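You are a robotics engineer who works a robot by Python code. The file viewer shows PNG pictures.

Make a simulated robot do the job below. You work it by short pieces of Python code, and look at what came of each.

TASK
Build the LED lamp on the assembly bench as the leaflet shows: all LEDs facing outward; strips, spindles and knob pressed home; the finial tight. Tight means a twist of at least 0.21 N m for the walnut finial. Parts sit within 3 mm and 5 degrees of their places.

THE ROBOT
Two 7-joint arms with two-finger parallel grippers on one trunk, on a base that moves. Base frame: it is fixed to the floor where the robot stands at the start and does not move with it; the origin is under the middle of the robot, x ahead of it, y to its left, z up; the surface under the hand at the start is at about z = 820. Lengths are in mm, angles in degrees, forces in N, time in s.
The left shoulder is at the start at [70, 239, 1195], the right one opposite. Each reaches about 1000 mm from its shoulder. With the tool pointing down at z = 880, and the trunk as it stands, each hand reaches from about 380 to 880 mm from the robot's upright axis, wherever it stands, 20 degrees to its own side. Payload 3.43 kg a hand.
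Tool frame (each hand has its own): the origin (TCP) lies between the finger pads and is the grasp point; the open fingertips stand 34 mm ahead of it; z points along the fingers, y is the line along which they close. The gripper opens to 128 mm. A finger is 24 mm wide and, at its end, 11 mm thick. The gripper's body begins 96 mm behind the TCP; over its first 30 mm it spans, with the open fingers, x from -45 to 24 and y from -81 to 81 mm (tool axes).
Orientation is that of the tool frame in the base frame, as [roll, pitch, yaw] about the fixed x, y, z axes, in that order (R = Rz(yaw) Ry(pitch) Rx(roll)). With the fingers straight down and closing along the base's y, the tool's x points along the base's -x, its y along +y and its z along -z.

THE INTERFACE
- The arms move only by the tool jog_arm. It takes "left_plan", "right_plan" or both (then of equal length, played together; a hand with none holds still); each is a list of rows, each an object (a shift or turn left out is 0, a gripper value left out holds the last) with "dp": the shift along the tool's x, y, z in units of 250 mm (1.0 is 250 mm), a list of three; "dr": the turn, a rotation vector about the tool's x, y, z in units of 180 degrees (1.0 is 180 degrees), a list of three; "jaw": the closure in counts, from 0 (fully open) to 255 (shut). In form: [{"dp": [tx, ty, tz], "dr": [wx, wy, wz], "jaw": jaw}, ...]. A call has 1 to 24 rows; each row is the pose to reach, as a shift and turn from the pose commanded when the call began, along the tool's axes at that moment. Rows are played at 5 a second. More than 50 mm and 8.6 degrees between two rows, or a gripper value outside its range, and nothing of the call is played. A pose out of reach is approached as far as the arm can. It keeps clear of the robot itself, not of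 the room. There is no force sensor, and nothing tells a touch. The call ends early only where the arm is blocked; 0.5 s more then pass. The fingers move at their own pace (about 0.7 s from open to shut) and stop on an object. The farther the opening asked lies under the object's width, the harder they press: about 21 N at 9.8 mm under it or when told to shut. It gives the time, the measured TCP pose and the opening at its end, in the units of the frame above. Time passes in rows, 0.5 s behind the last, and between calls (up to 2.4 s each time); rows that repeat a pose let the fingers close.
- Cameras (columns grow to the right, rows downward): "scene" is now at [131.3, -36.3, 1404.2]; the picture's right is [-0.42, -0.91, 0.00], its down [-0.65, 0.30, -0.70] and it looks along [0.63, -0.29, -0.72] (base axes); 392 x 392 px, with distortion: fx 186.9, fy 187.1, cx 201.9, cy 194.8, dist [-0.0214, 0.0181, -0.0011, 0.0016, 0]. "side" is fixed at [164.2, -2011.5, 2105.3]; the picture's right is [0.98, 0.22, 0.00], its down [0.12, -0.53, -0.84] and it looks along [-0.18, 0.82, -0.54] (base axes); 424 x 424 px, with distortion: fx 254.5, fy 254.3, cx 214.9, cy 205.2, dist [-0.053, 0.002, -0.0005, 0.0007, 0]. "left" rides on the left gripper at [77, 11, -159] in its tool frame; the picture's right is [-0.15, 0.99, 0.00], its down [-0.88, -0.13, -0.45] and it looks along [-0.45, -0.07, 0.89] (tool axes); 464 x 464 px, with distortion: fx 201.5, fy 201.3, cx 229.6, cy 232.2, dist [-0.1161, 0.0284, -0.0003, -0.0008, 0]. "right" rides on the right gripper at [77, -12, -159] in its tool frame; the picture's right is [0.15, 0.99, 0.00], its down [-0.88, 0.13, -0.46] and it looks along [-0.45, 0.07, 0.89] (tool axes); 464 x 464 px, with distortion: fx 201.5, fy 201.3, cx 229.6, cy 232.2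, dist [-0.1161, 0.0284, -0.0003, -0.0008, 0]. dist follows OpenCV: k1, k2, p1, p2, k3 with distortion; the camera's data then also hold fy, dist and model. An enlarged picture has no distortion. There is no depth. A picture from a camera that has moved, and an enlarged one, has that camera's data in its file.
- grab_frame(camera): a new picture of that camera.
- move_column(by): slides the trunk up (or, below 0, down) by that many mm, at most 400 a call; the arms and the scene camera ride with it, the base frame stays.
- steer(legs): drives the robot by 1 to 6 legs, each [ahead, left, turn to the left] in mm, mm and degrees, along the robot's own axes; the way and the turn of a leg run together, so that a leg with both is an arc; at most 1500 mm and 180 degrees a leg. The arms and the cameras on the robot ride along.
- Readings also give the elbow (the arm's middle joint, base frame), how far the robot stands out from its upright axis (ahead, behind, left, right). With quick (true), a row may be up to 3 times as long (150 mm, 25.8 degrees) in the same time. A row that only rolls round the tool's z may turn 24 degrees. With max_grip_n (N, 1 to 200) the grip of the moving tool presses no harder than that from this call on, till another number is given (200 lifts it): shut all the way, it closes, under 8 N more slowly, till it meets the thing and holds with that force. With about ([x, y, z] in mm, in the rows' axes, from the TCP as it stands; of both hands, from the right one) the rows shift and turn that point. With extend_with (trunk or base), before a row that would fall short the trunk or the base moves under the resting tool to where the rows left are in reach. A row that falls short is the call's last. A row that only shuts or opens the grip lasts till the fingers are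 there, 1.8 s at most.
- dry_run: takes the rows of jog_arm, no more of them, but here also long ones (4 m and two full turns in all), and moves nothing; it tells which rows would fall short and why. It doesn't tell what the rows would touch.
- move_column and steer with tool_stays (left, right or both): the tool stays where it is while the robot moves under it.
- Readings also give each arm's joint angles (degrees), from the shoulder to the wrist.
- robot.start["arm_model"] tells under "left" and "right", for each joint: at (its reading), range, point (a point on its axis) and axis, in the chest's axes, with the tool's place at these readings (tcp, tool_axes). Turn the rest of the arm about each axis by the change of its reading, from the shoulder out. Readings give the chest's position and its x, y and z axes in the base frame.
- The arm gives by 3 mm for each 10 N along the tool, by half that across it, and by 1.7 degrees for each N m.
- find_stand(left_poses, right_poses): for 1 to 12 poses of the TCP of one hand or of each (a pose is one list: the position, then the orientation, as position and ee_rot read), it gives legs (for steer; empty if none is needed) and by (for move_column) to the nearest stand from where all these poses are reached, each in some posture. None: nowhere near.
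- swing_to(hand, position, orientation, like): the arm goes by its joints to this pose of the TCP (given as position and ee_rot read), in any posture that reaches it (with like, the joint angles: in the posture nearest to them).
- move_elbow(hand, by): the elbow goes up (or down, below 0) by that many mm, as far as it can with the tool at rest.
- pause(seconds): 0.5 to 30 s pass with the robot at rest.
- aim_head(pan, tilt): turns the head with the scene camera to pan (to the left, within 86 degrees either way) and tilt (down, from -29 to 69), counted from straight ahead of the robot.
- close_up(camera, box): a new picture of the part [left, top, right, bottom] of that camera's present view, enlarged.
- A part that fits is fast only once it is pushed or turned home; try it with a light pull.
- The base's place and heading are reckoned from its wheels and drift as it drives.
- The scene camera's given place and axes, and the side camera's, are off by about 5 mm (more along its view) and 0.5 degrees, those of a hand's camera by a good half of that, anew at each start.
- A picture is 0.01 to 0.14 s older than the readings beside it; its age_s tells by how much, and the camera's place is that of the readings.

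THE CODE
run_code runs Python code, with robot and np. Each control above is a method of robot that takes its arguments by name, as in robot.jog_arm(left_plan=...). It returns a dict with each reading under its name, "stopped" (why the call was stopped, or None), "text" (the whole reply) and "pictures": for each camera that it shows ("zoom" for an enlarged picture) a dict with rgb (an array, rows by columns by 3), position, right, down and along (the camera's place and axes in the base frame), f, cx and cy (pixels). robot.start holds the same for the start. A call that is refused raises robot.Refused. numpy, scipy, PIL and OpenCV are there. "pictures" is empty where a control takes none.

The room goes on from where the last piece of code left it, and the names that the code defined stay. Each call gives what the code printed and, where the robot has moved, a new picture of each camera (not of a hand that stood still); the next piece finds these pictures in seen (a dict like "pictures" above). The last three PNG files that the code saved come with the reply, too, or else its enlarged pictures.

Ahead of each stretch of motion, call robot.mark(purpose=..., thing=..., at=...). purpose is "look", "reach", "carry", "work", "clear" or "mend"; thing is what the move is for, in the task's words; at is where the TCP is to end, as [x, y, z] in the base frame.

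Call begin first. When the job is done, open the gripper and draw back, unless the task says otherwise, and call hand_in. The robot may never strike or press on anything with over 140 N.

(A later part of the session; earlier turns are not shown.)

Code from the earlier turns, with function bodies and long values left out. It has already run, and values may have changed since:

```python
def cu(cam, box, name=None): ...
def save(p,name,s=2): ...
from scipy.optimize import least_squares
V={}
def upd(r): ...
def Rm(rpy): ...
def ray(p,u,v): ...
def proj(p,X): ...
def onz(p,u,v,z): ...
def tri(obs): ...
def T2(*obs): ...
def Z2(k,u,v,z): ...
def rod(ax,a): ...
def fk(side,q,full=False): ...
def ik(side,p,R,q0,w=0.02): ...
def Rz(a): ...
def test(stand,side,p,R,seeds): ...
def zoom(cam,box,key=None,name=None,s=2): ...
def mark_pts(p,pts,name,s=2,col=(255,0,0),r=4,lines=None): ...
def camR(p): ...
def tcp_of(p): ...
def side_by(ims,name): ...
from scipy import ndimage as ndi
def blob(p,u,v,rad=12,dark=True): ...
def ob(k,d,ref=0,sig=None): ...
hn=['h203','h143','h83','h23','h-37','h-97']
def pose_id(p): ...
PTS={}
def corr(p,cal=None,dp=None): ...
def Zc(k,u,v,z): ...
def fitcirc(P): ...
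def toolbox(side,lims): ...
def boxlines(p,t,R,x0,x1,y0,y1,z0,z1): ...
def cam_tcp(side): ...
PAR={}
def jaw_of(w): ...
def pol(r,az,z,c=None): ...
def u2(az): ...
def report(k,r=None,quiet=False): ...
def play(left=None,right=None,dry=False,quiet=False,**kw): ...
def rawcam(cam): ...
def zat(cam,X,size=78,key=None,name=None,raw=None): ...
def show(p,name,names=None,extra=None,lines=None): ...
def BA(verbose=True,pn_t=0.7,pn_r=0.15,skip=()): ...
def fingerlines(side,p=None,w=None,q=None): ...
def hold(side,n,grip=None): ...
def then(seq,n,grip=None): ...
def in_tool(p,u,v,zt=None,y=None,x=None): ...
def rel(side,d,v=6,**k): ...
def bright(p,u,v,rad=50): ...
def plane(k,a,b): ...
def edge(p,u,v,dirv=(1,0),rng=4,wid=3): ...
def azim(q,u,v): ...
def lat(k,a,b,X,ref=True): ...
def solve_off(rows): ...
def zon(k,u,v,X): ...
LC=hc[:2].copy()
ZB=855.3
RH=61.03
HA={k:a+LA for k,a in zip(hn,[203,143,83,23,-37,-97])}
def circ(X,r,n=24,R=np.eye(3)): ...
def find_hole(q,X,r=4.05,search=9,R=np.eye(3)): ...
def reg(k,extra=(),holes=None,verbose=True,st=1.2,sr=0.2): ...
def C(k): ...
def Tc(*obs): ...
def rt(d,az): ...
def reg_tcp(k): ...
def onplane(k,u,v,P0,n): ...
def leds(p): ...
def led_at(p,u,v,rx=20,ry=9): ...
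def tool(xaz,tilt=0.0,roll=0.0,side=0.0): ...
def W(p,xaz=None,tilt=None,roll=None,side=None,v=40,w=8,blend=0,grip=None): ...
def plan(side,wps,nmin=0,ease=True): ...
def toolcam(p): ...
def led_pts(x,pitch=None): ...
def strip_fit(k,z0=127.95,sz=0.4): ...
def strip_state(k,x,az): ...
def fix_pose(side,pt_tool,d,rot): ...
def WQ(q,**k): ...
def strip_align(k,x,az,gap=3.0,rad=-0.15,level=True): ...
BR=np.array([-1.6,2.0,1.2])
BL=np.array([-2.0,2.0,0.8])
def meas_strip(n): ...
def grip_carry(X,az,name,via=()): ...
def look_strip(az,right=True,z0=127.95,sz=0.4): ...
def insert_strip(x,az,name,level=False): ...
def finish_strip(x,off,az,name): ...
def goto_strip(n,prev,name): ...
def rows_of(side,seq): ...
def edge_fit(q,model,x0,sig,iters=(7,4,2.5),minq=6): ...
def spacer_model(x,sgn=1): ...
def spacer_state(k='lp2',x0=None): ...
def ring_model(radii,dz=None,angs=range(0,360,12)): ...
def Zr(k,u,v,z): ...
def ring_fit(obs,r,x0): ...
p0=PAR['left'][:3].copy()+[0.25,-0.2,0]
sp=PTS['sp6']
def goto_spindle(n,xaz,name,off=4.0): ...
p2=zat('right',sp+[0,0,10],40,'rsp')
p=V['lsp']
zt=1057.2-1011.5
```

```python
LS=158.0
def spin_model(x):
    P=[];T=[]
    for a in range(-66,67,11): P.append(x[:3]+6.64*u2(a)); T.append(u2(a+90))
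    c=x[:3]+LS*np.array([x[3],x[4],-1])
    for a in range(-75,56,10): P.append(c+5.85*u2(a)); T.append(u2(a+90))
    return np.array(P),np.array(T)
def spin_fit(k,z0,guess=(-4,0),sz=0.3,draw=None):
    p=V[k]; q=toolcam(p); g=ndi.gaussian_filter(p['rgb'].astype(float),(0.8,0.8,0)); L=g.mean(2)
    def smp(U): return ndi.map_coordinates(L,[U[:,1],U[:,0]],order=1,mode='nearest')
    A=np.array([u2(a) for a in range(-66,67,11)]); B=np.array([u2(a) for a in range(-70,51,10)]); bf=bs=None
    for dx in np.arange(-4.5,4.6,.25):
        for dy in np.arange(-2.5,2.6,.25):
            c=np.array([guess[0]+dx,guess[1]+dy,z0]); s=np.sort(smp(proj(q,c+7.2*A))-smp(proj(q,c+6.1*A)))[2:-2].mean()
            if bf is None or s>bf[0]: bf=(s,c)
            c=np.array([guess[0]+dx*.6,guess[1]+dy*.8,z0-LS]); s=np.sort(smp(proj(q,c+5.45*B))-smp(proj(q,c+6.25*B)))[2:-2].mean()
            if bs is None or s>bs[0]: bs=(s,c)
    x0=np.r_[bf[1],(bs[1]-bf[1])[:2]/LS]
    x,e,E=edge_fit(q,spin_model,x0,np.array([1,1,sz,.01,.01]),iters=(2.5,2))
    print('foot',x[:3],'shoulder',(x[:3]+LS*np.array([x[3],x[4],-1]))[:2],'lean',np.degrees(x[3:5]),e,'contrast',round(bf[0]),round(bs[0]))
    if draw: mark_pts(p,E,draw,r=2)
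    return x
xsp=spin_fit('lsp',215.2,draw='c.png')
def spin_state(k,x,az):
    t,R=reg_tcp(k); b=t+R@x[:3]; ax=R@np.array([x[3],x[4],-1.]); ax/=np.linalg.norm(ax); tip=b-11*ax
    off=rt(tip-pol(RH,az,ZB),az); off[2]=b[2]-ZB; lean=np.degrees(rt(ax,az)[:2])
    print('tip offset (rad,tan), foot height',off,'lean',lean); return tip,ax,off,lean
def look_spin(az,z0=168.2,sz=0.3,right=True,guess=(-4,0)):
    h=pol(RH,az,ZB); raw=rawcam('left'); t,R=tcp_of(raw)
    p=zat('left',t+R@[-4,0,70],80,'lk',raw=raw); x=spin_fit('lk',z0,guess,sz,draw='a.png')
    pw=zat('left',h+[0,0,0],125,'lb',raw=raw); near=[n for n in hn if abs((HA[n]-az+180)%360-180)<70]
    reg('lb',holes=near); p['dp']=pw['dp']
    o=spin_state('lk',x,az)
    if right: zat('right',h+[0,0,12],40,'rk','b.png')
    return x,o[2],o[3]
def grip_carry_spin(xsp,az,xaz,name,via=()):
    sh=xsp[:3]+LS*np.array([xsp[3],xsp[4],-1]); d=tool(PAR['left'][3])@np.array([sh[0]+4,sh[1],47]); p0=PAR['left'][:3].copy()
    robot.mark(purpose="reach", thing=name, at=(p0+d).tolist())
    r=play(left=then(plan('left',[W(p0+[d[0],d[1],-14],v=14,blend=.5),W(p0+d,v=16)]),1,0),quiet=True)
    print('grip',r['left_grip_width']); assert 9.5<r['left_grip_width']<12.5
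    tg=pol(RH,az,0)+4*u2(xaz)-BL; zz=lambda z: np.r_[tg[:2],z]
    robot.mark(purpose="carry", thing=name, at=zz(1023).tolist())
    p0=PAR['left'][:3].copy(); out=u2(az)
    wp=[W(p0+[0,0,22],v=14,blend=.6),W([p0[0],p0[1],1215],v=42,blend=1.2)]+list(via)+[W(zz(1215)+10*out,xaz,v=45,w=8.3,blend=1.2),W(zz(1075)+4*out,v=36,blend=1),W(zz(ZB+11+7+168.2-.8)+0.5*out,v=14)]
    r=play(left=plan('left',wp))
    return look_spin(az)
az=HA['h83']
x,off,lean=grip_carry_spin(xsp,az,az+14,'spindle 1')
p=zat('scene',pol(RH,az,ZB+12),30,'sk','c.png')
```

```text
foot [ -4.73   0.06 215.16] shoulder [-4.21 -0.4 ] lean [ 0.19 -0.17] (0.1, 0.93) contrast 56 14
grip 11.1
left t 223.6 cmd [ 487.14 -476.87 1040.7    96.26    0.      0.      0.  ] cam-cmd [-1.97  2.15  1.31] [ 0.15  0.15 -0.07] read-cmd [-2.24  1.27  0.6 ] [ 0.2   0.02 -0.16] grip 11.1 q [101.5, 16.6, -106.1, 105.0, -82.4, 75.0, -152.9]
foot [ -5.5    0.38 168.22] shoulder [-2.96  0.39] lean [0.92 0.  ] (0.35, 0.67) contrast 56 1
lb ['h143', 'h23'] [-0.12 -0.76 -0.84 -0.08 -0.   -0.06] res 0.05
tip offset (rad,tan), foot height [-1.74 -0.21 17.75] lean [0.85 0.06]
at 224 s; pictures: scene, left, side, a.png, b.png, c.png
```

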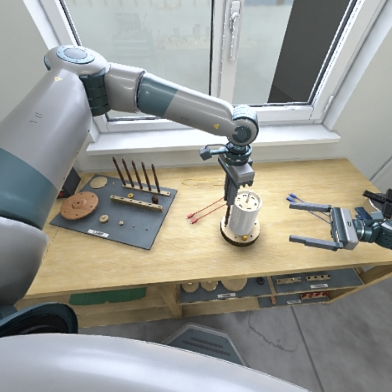

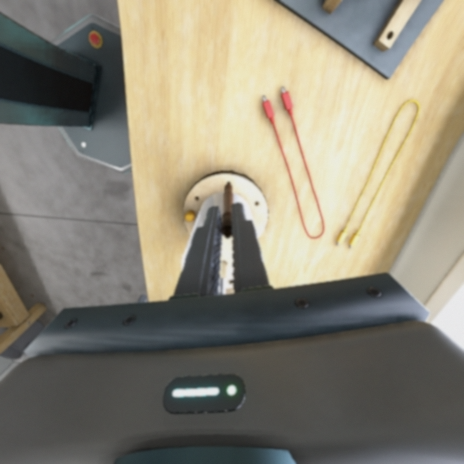

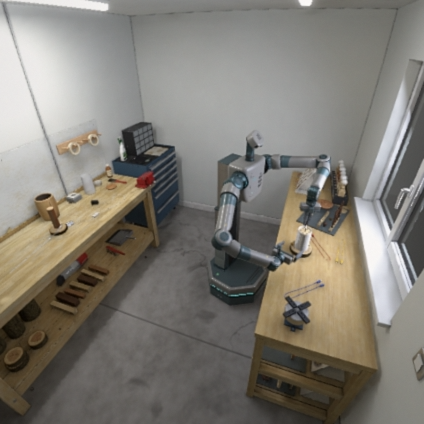

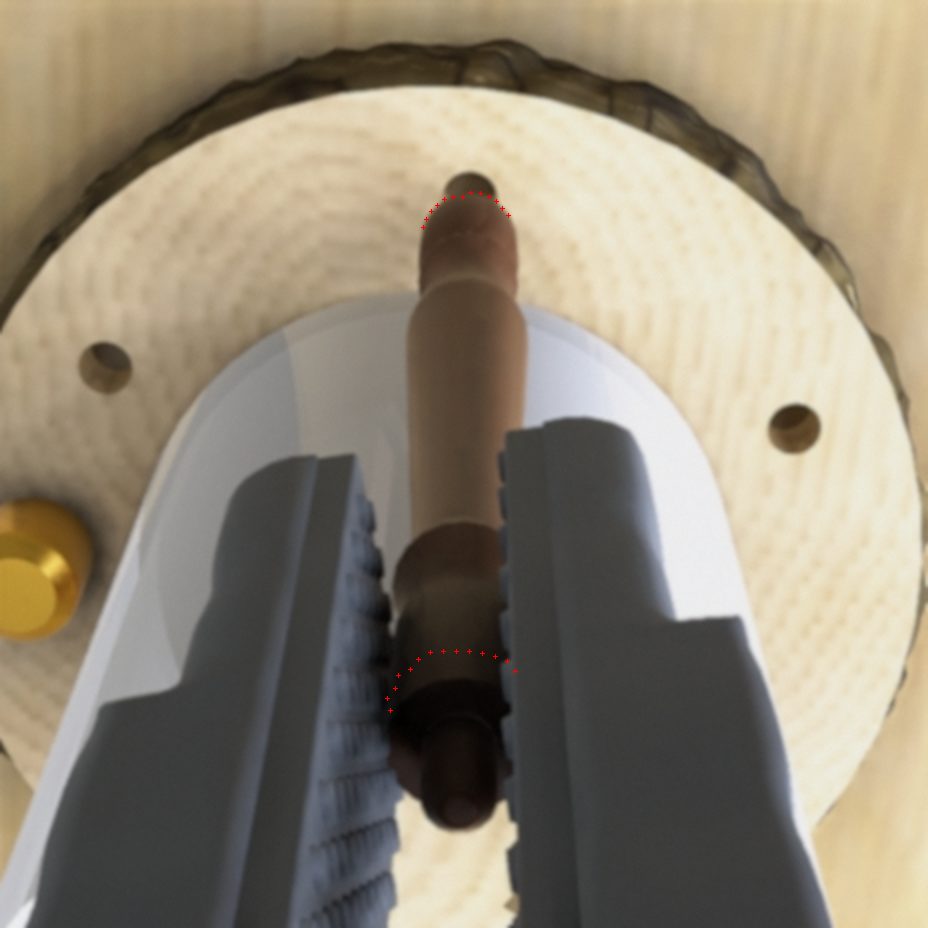

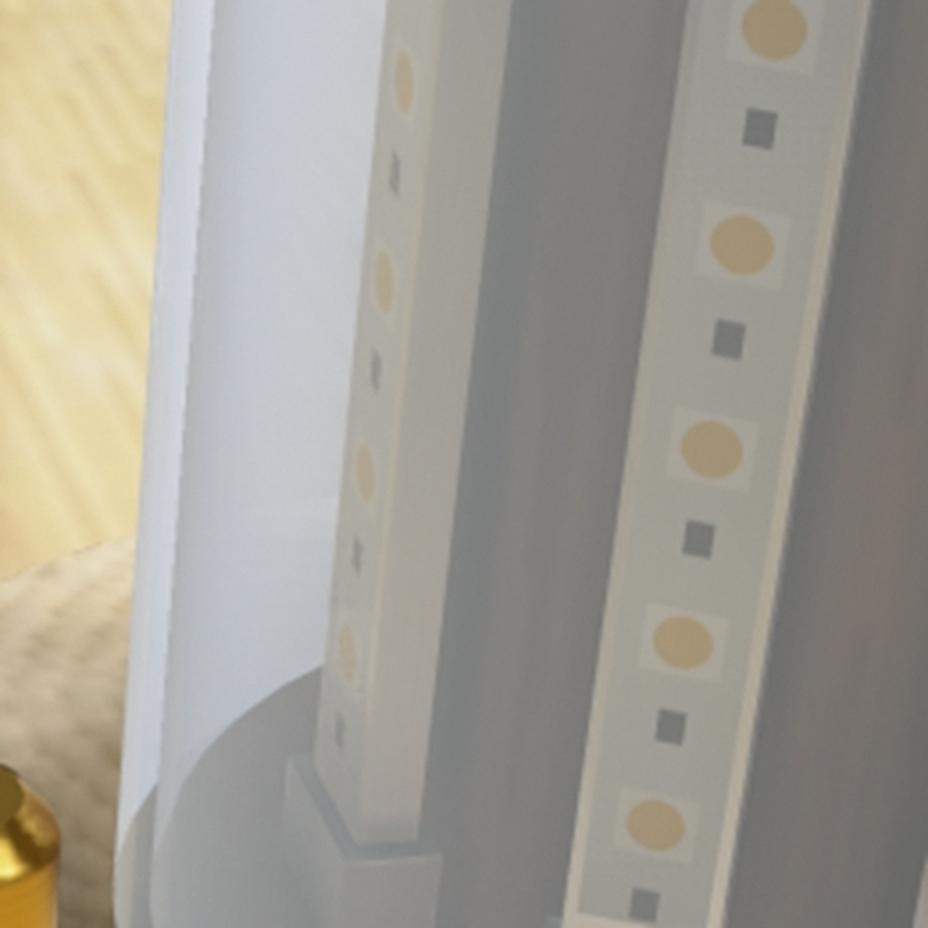

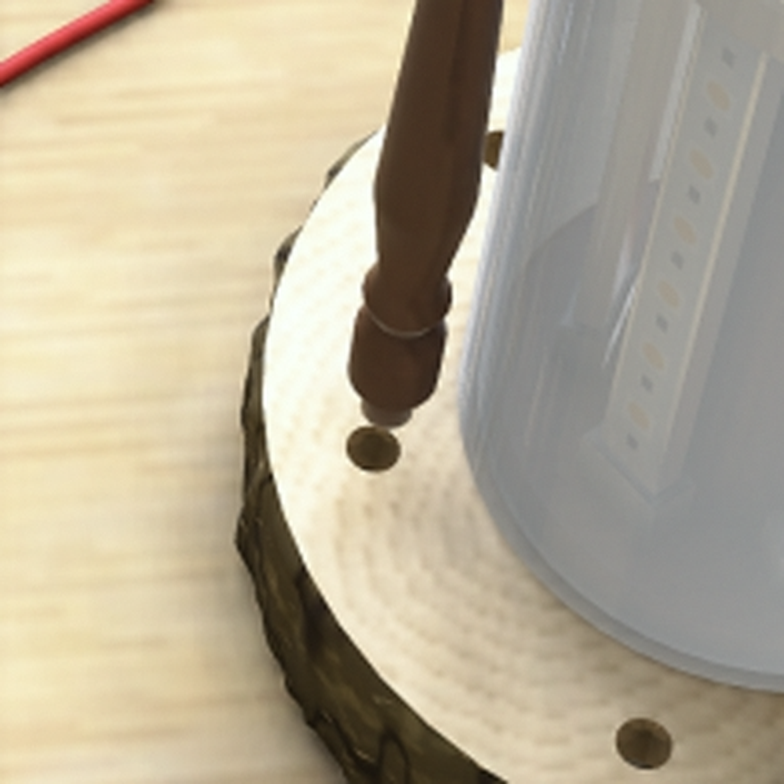

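```python
TEN=[2.7,9.0]
def spin_model(x):
    P=[];T=[]
    for a in range(-84,85,12): P.append(x[:3]+6.64*u2(a)); T.append(u2(a+90))
    c=x[:3]+(LS+TEN[1])*np.array([x[3],x[4],-1])
    for a in range(126,235,12): P.append(c+TEN[0]*u2(a)); T.append(u2(a+90))
    return np.array(P),np.array(T)
def spin_fit(k,z0,guess=(-4,0),sz=0.3,draw=None):
    p=V[k]; q=toolcam(p); L=ndi.gaussian_filter(p['rgb'].astype(float).mean(2),0.8)
    def smp(U): return ndi.map_coordinates(L,[U[:,1],U[:,0]],order=1,mode='nearest')
    A=np.array([u2(a) for a in range(-84,85,12)]); B=np.array([u2(a) for a in range(126,235,12)]); bf=bs=None
    for dx in np.arange(-4.5,4.6,.25):
        for dy in np.arange(-2.5,2.6,.25):
            c=np.array([guess[0]+dx,guess[1]+dy,z0]); s=np.sort(smp(proj(q,c+7.1*A))-smp(proj(q,c+6.2*A)))[1:-1].mean()
            if bf is None or s>bf[0]: bf=(s,c)
            c=np.array([guess[0]+dx*.7,guess[1]+dy*.8,z0-LS-TEN[1]]); s=np.sort(smp(proj(q,c+(TEN[0]+.3)*B))-smp(proj(q,c+(TEN[0]-.3)*B)))[1:-1].mean()
            if bs is None or s>bs[0]: bs=(s,c)
    x0=np.r_[bf[1],(bs[1]-bf[1])[:2]/(LS+TEN[1])]
    x,e,E=edge_fit(q,spin_model,x0,np.array([1,1,sz,.01,.01]),iters=(2.5,2))
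    print('foot',x[:3],'shoulder',(x[:3]+LS*np.array([x[3],x[4],-1]))[:2],'lean',np.degrees(x[3:5]),e,'contrast',round(bf[0]),round(bs[0]))
    if draw: mark_pts(p,E,draw,r=2)
    return x
spin_fit('lsp',215.2,draw='b.png')
x=spin_fit('lk',168.2,draw='a.png'); o=spin_state('lk',x,az)
print('shoulder by hand',fitcirc([in_tool(V['lk'],u,v,10.2) for u,v in[(388,735),(405,700),(455,679),(500,695),(400,787),(420,801)]]))
reg('sk',holes=['h83','h143'],st=3,sr=.3); print(lat('sk',(349,355),(444,370),pol(RH,az,0)), lat('sk',(361,410),(410,417),pol(RH,az,0),False))
t,R=reg_tcp('lk'); b=t+R@x[:3]; n=lat('sk',(349,355),(444,370),pol(RH,az,0))[0]; print('left cam says',n@(b-pol(RH,az,0))[:2])
```

```text
foot [ -4.74   0.06 215.18] shoulder [-4.53 -0.32] lean [ 0.07 -0.14] (0.09, 0.96) contrast 51 66
foot [ -5.61   0.28 168.19] shoulder [-5.36 -0.08] lean [ 0.09 -0.13] (0.26, 0.8) contrast 53 118
tip offset (rad,tan), foot height [-1.71 -0.12 17.78] lean [ 0.01 -0.01]
shoulder by hand (array([-5.32, -0.34]), np.float64(5.730622289007383), np.float64(0.1829896556010988))
sk ['h83', 'h143'] [ 1.59 -0.87 -1.39 -0.11  0.05  0.09] res 0.04
(array([0.44, 0.9 ]), np.float64(-0.9768441482241302), np.float64(13.447758116716829)) (array([0.44, 0.9 ]), np.float64(-0.9793694234210903), np.float64(7.34845666024962))
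left cam says -1.5794350945226086
at 224 s; pictures: b.png, a.png
```

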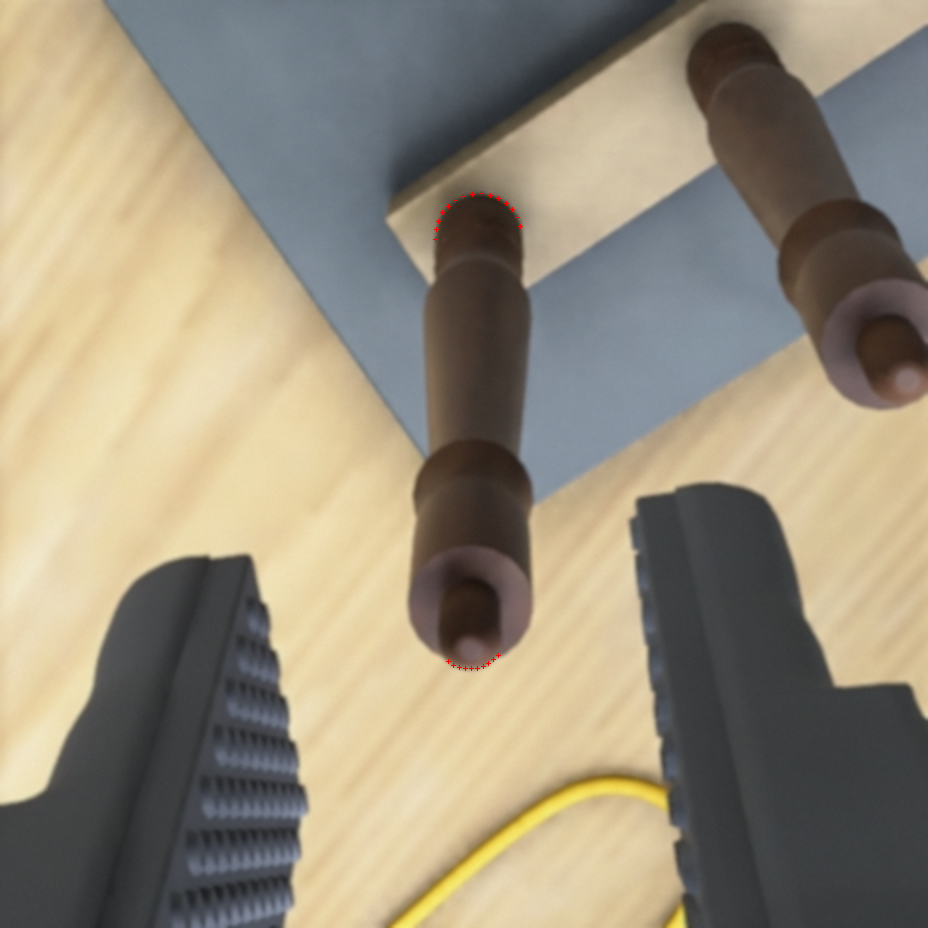

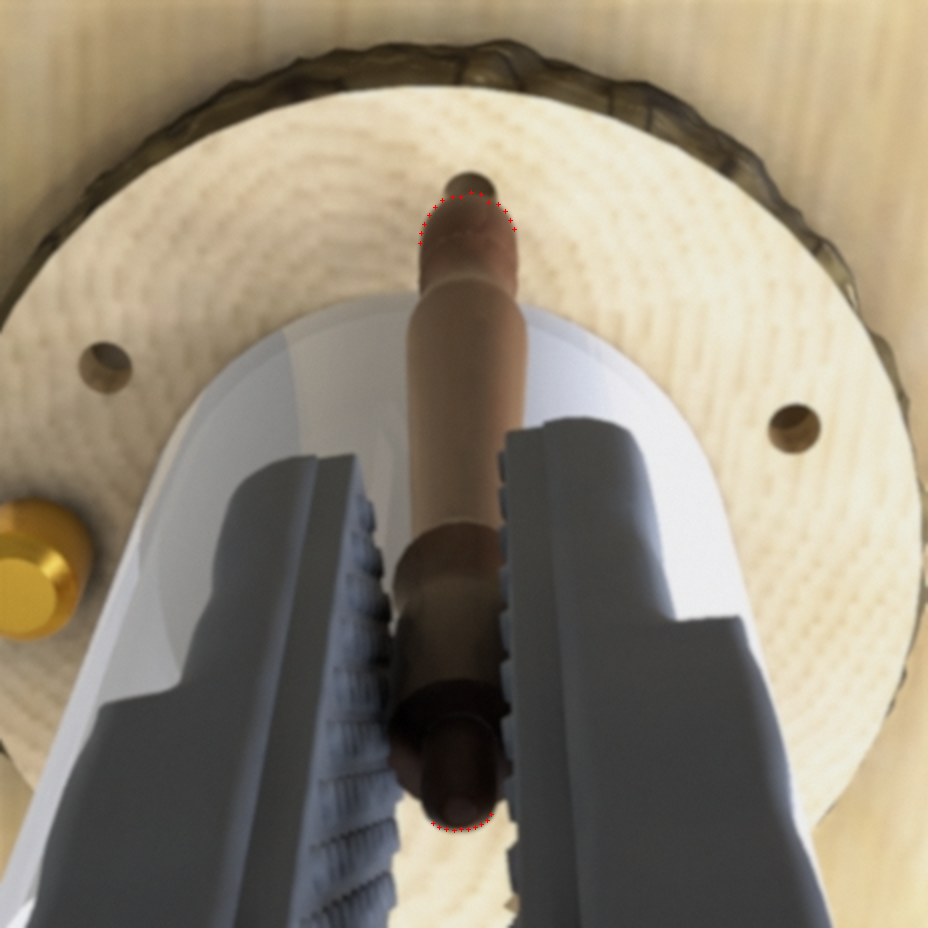

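```python
def spin_model(x):
    P=[];T=[]
    for a in range(-84,85,12): P.append(x[:3]+[0,0,-2]+6.64*u2(a)); T.append(u2(a+90))
    c=x[:3]+(LS+TEN[1])*np.array([x[3],x[4],-1])
    for a in range(126,235,12): P.append(c+TEN[0]*u2(a)); T.append(u2(a+90))
    return np.array(P),np.array(T)
def spin_align(k,x,az,h,level=True):
    tip,ax,off,lean=spin_state(k,x,az)
    d=pol(RH,az,ZB+h-11)-tip; rot=np.cross(ax,[0,0,1.]) if level else np.zeros(3)
    return fix_pose('left',x[:3]+[0,0,11],d,rot)
x=spin_fit('lk',168.2)
q=spin_align('lk',x,az,14.5,False); play(left=plan('left',[WQ(q,v=2.5)]),quiet=True)
x,off,lean=look_spin(az,right=False)
p=zat('scene',pol(RH,az,ZB+12),30,'sk','b.png')
assert np.hypot(*off[:2])<1
q=spin_align('lk',x,az,13,False); q2=q.copy(); q2[2]-=7.5
robot.mark(purpose="work", thing="spindle 1", at=(q2[:3]-[0,0,5]).tolist())
play(left=plan('left',[WQ(q,v=2),WQ(q2,v=3)]))
x,off,lean=look_spin(az,right=False)
p=zat('scene',pol(RH,az,ZB+12),30,'sk','c.png')
```

```text
foot [ -5.19   0.35 168.19] shoulder [-5.34 -0.08] lean [-0.05 -0.15] (0.26, 0.8) contrast 53 118
tip offset (rad,tan), foot height [-1.26 -0.09 17.77] lean [-0.13 -0.02]
foot [ -5.1    0.34 168.2 ] shoulder [-5.36 -0.11] lean [-0.09 -0.16] (0.26, 0.88) contrast 60 131
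lb ['h143', 'h23'] [-0.14 -0.23 -0.71 -0.    0.01 -0.05] res 0.04
tip offset (rad,tan), foot height [-0.07  0.12 15.14] lean [-0.28 -0.13]
tip offset (rad,tan), foot height [-0.07  0.12 15.14] lean [-0.28 -0.13]
left t 226.0 cmd [ 487.34 -475.56 1027.79   96.26    0.      0.      0.  ] cam-cmd [-2.26  0.94  2.22] [ 0.08  0.21 -0.15] read-cmd [-1.54  1.26 -0.39] [ 0.21 -0.08 -0.16] grip 11.1 q [100.5, 16.6, -106.7, 105.2, -83.7, 74.3, -152.5]
foot [ -5.12   0.32 168.2 ] shoulder [-5.21  0.01] lean [-0.03 -0.11] (0.18, 0.88) contrast 60 67
lb ['h143', 'h23'] [ 0.01 -0.13 -1.14  0.04 -0.01 -0.03] res 0.05
tip offset (rad,tan), foot height [0.   0.15 5.3 ] lean [-0.15 -0.11]
at 226 s; pictures: scene, left, side, b.png, a.png, c.png
```

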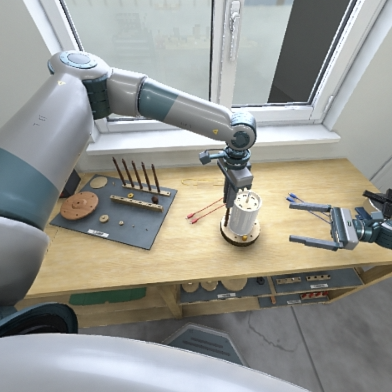

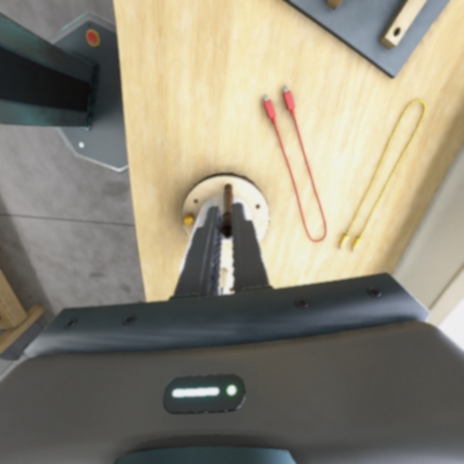

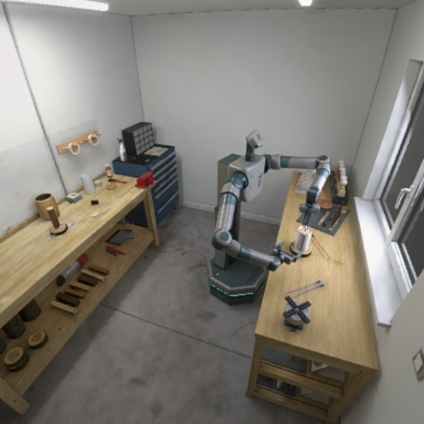

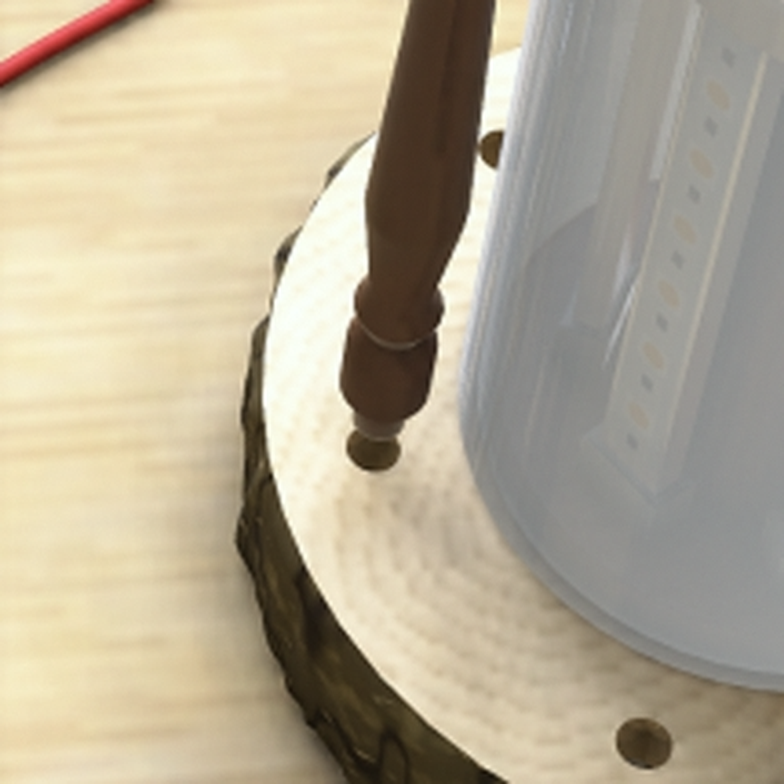

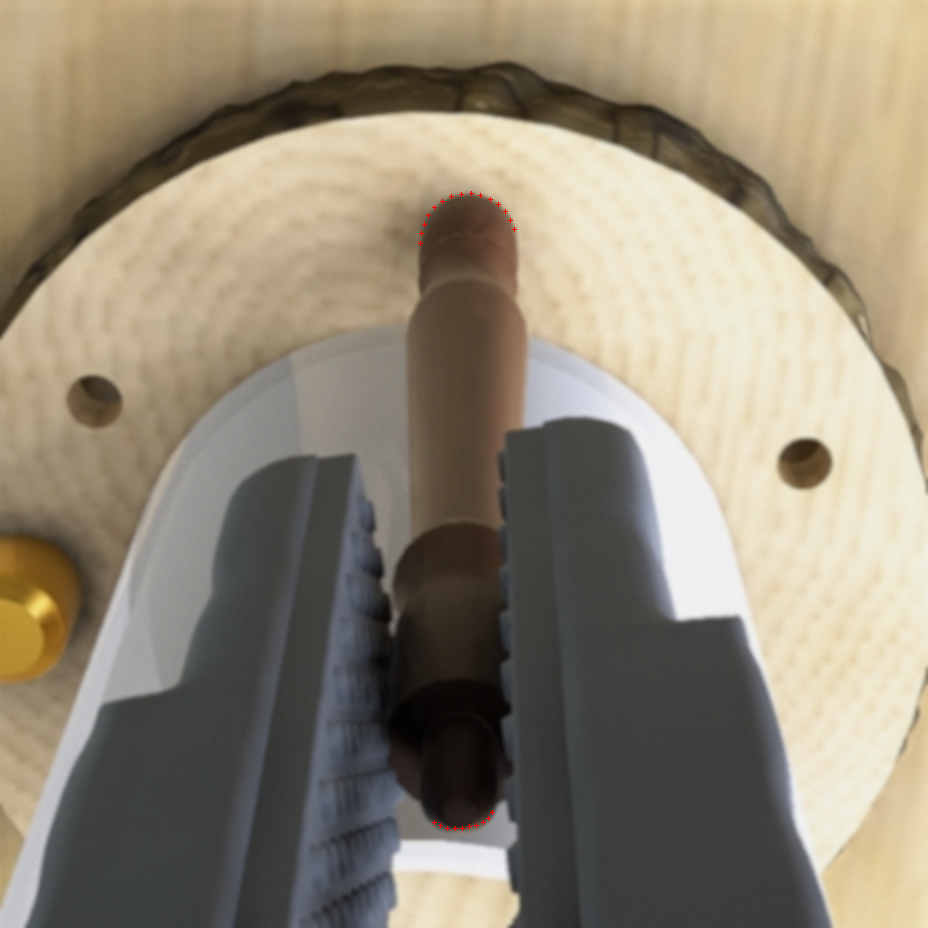

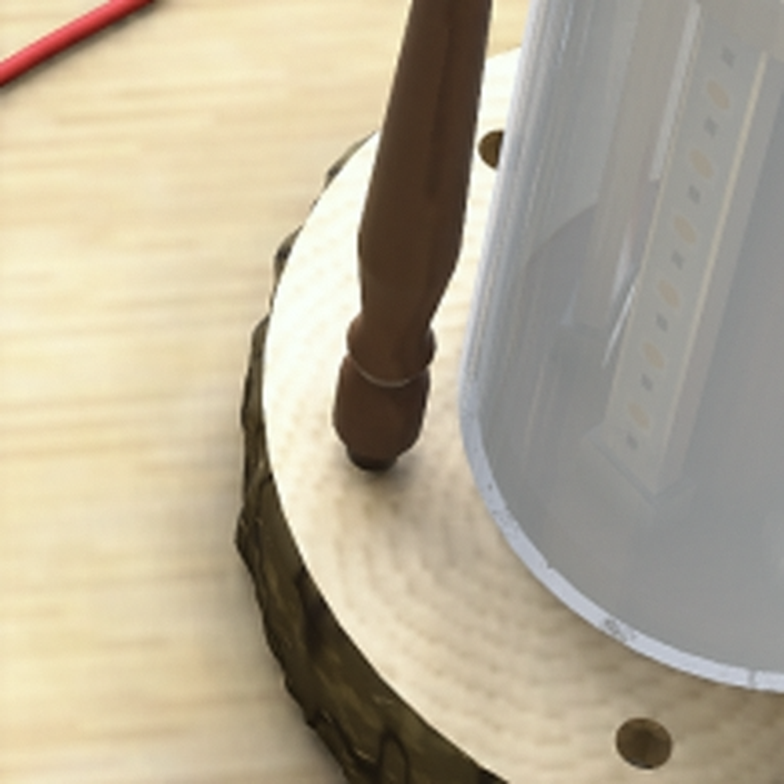

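```python
play(left=then(rel('left',[0,0,-5.3-6.5],v=3),1))
x,off,lean=look_spin(az,right=False)
p=zat('scene',pol(RH,az,ZB+12),30,'sk','b.png')
```

```text
left t 227.5 cmd [ 487.34 -475.56 1015.99   96.26    0.      0.      0.  ] cam-cmd [-2.35  0.87  4.85] [ 0.19  0.14 -0.09] read-cmd [-2.14  2.56  4.11] [ 0.21 -0.08 -0.16] grip 11.1 q [99.7, 16.4, -107.1, 104.8, -84.5, 74.0, -152.5]
foot [ -5.04   0.24 168.16] shoulder [-5.16  0.04] lean [-0.04 -0.07] (0.16, 0.92) contrast 73 70
lb ['h143', 'h23'] [ 0.02 -0.26 -0.23 -0.03 -0.03 -0.07] res 0.02
tip offset (rad,tan), foot height [-0.16  0.04 -2.82] lean [-0.21 -0.07]
at 228 s; pictures: scene, left, side, a.png, b.png
```

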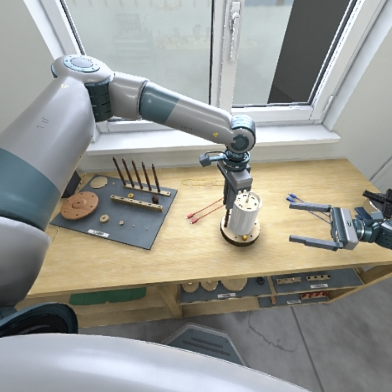

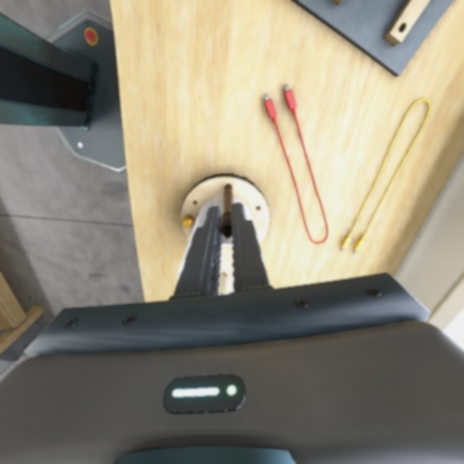

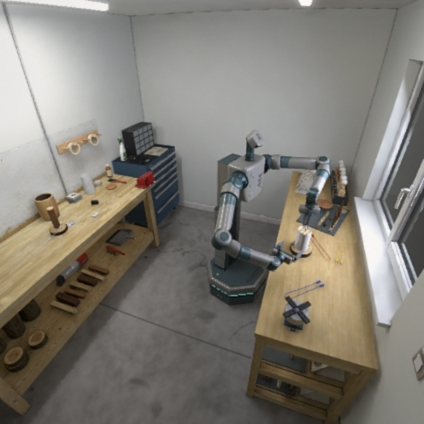

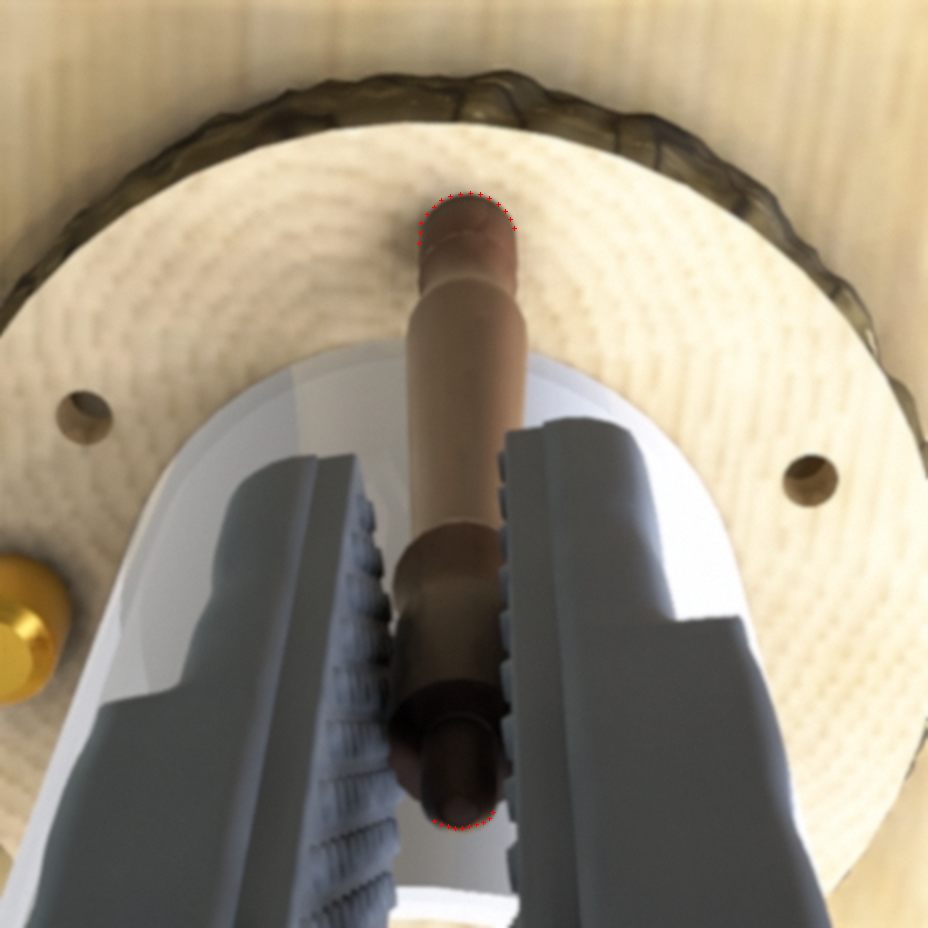

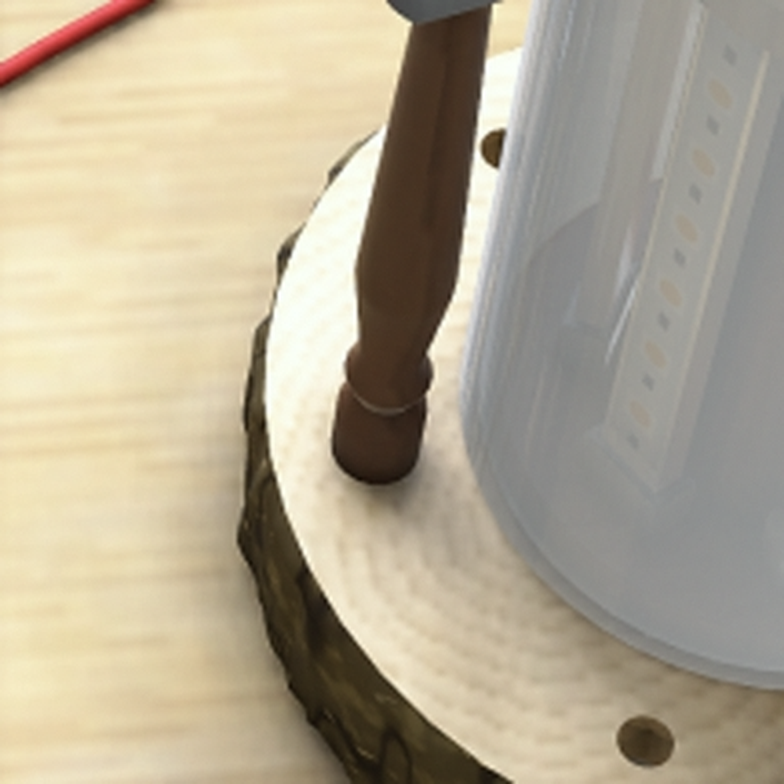

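```python
play(left=then(rel('left',[0,0,-3],v=3),1))
x,off,lean=look_spin(az,right=False)
play(left=rel('left',[0,0,6.7+1.0],v=4))
x,off,lean=look_spin(az,right=False)
p=zat('scene',pol(RH,az,ZB+12),30,'sk','b.png')
p=zat('right',np.r_[LC,1015],78,'rk','c.png')
```

```text
left t 228.2 cmd [ 487.34 -475.56 1012.99   96.26    0.      0.      0.  ] cam-cmd [-2.35  0.88  7.89] [ 0.16  0.1  -0.09] read-cmd [-2.14  2.66  7.01] [ 0.11 -0.09 -0.16] grip 11.1 q [99.6, 16.4, -107.0, 104.7, -84.5, 74.0, -152.6]
foot [ -5.03   0.21 168.16] shoulder [-5.18  0.06] lean [-0.05 -0.06] (0.14, 0.92) contrast 73 73
lb ['h143', 'h23'] [-0.02 -0.24 -0.26 -0.03 -0.02 -0.07] res 0.02
tip offset (rad,tan), foot height [-0.17  0.03 -2.82] lean [-0.19 -0.05]
left t 229.2 cmd [ 487.34 -475.56 1020.69   96.26    0.      0.      0.  ] cam-cmd [-2.26  0.9   0.19] [ 0.17  0.16 -0.12] read-cmd [-1.94  2.56 -0.59] [ 0.21 -0.08 -0.16] grip 11.1 q [99.7, 16.5, -106.9, 105.0, -84.5, 74.1, -152.4]
foot [ -5.02   0.18 168.16] shoulder [-5.17  0.05] lean [-0.05 -0.05] (0.14, 0.92) contrast 66 66
lb ['h143', 'h23'] [ 0.04 -0.25 -0.27 -0.03 -0.03 -0.07] res 0.02
tip offset (rad,tan), foot height [-0.16  0.04 -2.83] lean [-0.19 -0.11]
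at 229 s; pictures: scene, side, a.png, b.png, c.png
```

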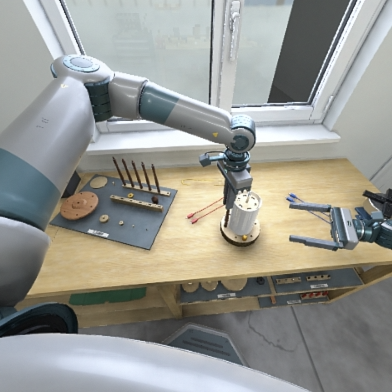

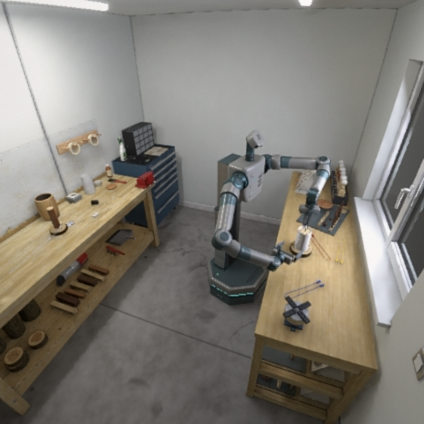

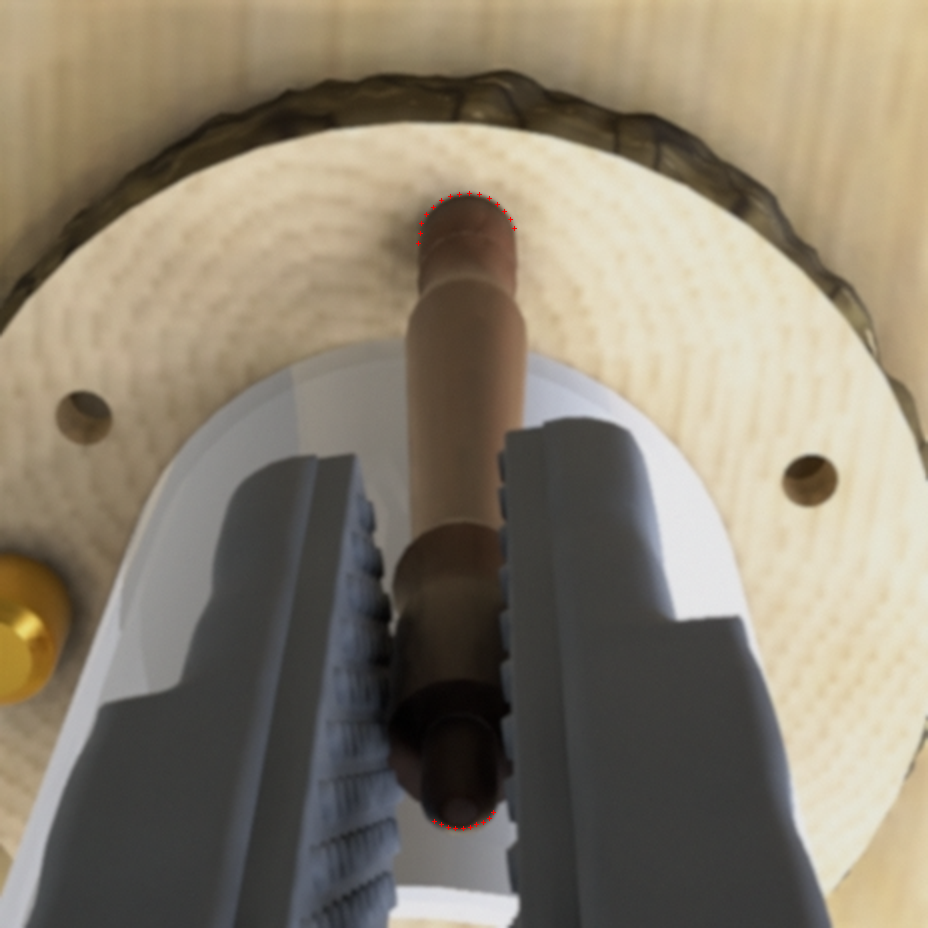

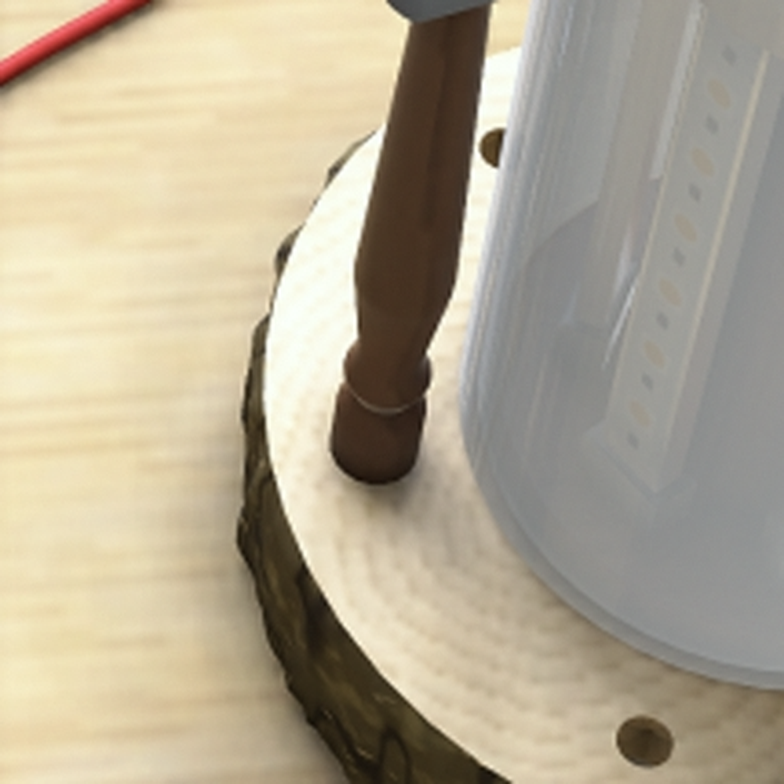

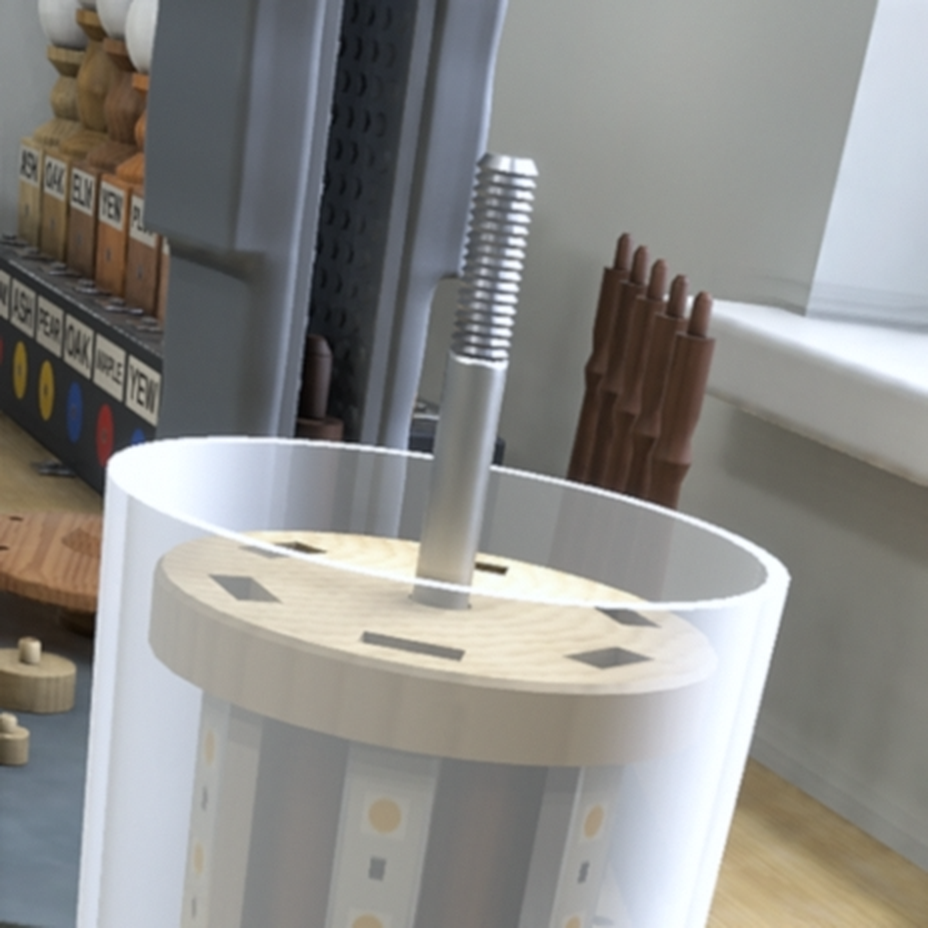

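```python
def rim_pts(k,angs,r=80.,rng=8):
    q=C(k); out=[]; n=q['rgb'].shape[0]
    for a in angs:
        U=proj(q,[pol(r,a,ZB),pol(r+1,a,ZB)]); d=U[1]-U[0]
        if (U[0]<14).any() or (U[0]>n-15).any(): continue
        e=edge(q,*U[0],d,rng=rng,wid=1); X=onz(q,*e,ZB); out.append((a,np.linalg.norm(X[:2]-LC)))
    return np.array(out)
for k,an in [('lb',range(10,170,8)),('l17',range(120,230,8)),('lsh2',range(70,230,8)),('s2_base',range(0,360,15))]:
    if 'dp' not in V[k]: reg(k)
    print(k,np.round(rim_pts(k,an)[:,1],2))
```

```text
lb [76.87 76.83 77.   76.87 77.16 77.09 77.15 77.16 77.18 77.18 77.28 77.29 77.24 77.19 77.18 77.13 77.14 77.05 76.92 76.81]
l17 [79.12 80.54 81.76 81.13 80.42 80.26 78.04 78.19]
lsh2 [77.51 77.33 77.42 77.48 77.55 77.55 77.57 77.59 77.61 77.61 77.58 78.01 77.99 77.46 77.4  77.35 77.29 77.19 77.22]
s2_base ['h203', 'h143', 'h83', 'h23', 'h-37', 'h-97'] [-0.06  0.27  0.08 -0.    0.04  0.04] res 0.04
s2_base [77.36 77.32 76.75 77.28 77.21 77.07 77.03 77.11 77.13 77.26 77.18 77.21 77.21 77.13 76.85 77.07 76.63 77.1  77.26 77.32 77.22 77.07 77.45 77.47]
at 229 s; pictures: none, as the robot has not moved
```

```python
def sedge(L,u,d,rng):
    d=d/np.linalg.norm(d); n=np.array([-d[1],d[0]]); ss=np.arange(-rng-2,rng+2.01,.25)
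    pr=np.mean([ndi.map_coordinates(L,[(u[1]+ss*d[1]+w*n[1]),(u[0]+ss*d[0]+w*n[0])],order=1,mode='nearest') for w in(-1,0,1)],0)
    g=-ndi.gaussian_filter1d(pr,3,order=1)*4; g[np.abs(ss)>rng]=0; i=np.argmax(g)
    m=(g>0.6*g[i])&(np.abs(ss-ss[i])<2.5)
    if g[i]<12: return None
    return u+d*((ss[m]*(g[m]-.6*g[i])).sum()/(g[m]-.6*g[i]).sum())
FILLED={'h83'}
def reg2(k,az,span=100,holes=None,verbose=True,st=1.0,sr=0.15,dp0=None):
    p=V[k]; dp=np.zeros(6) if dp0 is None else dp0; L=p['rgb'].astype(float).mean(2); n=L.shape[0]
    for rng in(8,3):
        q=corr(p,dp=dp); E=[]
        for a in np.arange(az-span,az+span+1,3.):
            U=proj(q,[pol(77.2,a,ZB),pol(78.2,a,ZB)])
            if (U[0]<rng+4).any() or (U[0]>n-rng-5).any(): continue
            e=sedge(L,U[0],U[1]-U[0],rng)
            if e is not None: E.append(e)
        hs=[(h,find_hole(q,PTS[h],search=rng)) for h in (holes if holes is not None else [h for h in hn if h not in FILLED and abs((HA[h]-az+180)%360-180)<70])]; hs=[h for h in hs if h[1] is not None]
        E=np.array(E); D=np.c_[(E[:,0]-p['cx'])/p['f'],(E[:,1]-p['cy'])/p['f'],np.ones(len(E))]
        def f(d):
            c=corr(p,dp=d); Wd=D@np.stack([c['right'],c['down'],c['along']]); X=c['position']+Wd*((ZB-c['position'][2])/Wd[:,2])[:,None]
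            out=[(np.linalg.norm(X[:,:2]-LC,axis=1)-77.2)/0.25]+[(proj(c,PTS[h])[0]-u)/0.15 for h,u in hs]
            return np.r_[np.concatenate(out),d/np.r_[[st]*3,[sr]*3]]
        s=least_squares(f,dp,loss='cauchy' if rng<5 else 'soft_l1'); dp=s.x
    p['dp']=dp
    if verbose: print(k,'rim',len(E),'inl',int((np.abs(s.fun[:len(E)])<1.5).sum()),[h for h,u in hs],dp)
print(V['lb']['dp']); reg2('lb',az,holes=[]); V['lk']['dp']=V['lb']['dp']; spin_state('lk',x,az); reg2('lb',az); V['lk']['dp']=V['lb']['dp']; spin_state('lk',x,az)
def look_spin(az,z0=168.2,sz=0.3,right=True,guess=(-4.5,0)):
    h=pol(RH,az,ZB); raw=rawcam('left'); t,R=tcp_of(raw)
    p=zat('left',t+R@[-4,0,70],80,'lk',raw=raw); x=spin_fit('lk',z0,guess,sz,draw='a.png')
    pw=zat('left',pol(35,az,ZB),110,'lb',raw=raw); reg2('lb',az); p['dp']=pw['dp']
    o=spin_state('lk',x,az)
    if right: zat('right',h+[0,0,12],40,'rk','b.png')
    return x,o[2],o[3]
def release_spin(name):
    robot.mark(purpose="clear", thing=name, at=(PAR['left'][:3]+[0,0,90]).tolist()); play(left=hold('left',1,22),quiet=True)
def meas_spin(n):
    zat('left',PTS[n]+[0,0,-50],78,'lsp'); xs=spin_fit('lsp',215.2,draw='c.png'); return xs
release_spin('spindle 1')
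r=goto_spindle('sp5',142.3,'spindle 2'); xsp=meas_spin('sp5')
```

```text
[ 0.04 -0.25 -0.27 -0.03 -0.03 -0.07]
lb rim 62 inl 62 [] [ 0.1   0.08  1.17 -0.04 -0.    0.01]
tip offset (rad,tan), foot height [ 0.11  0.09 -1.38] lean [-0.17 -0.14]
lb rim 63 inl 63 ['h143', 'h23'] [ 0.02  0.06  0.83 -0.04 -0.    0.04]
tip offset (rad,tan), foot height [ 0.08  0.11 -1.71] lean [-0.18 -0.14]
left t 233.2 cmd [ 742.29 -233.18 1056.    142.3     0.      0.      0.  ] cam-cmd [0.09 2.22 1.16] [-0.08  0.12 -0.13] read-cmd [-0.99  2.08 -0.7 ] [ 0.06  0.08 -0.2 ] grip 30.3 q [103.3, 45.1, -110.6, 86.6, -79.9, 79.5, -153.8]
foot [ -3.8   -0.66 215.19] shoulder [-3.73 -1.24] lean [ 0.02 -0.21] (0.08, 0.96) contrast 52 70
at 233 s; pictures: scene, left, side, c.png
```

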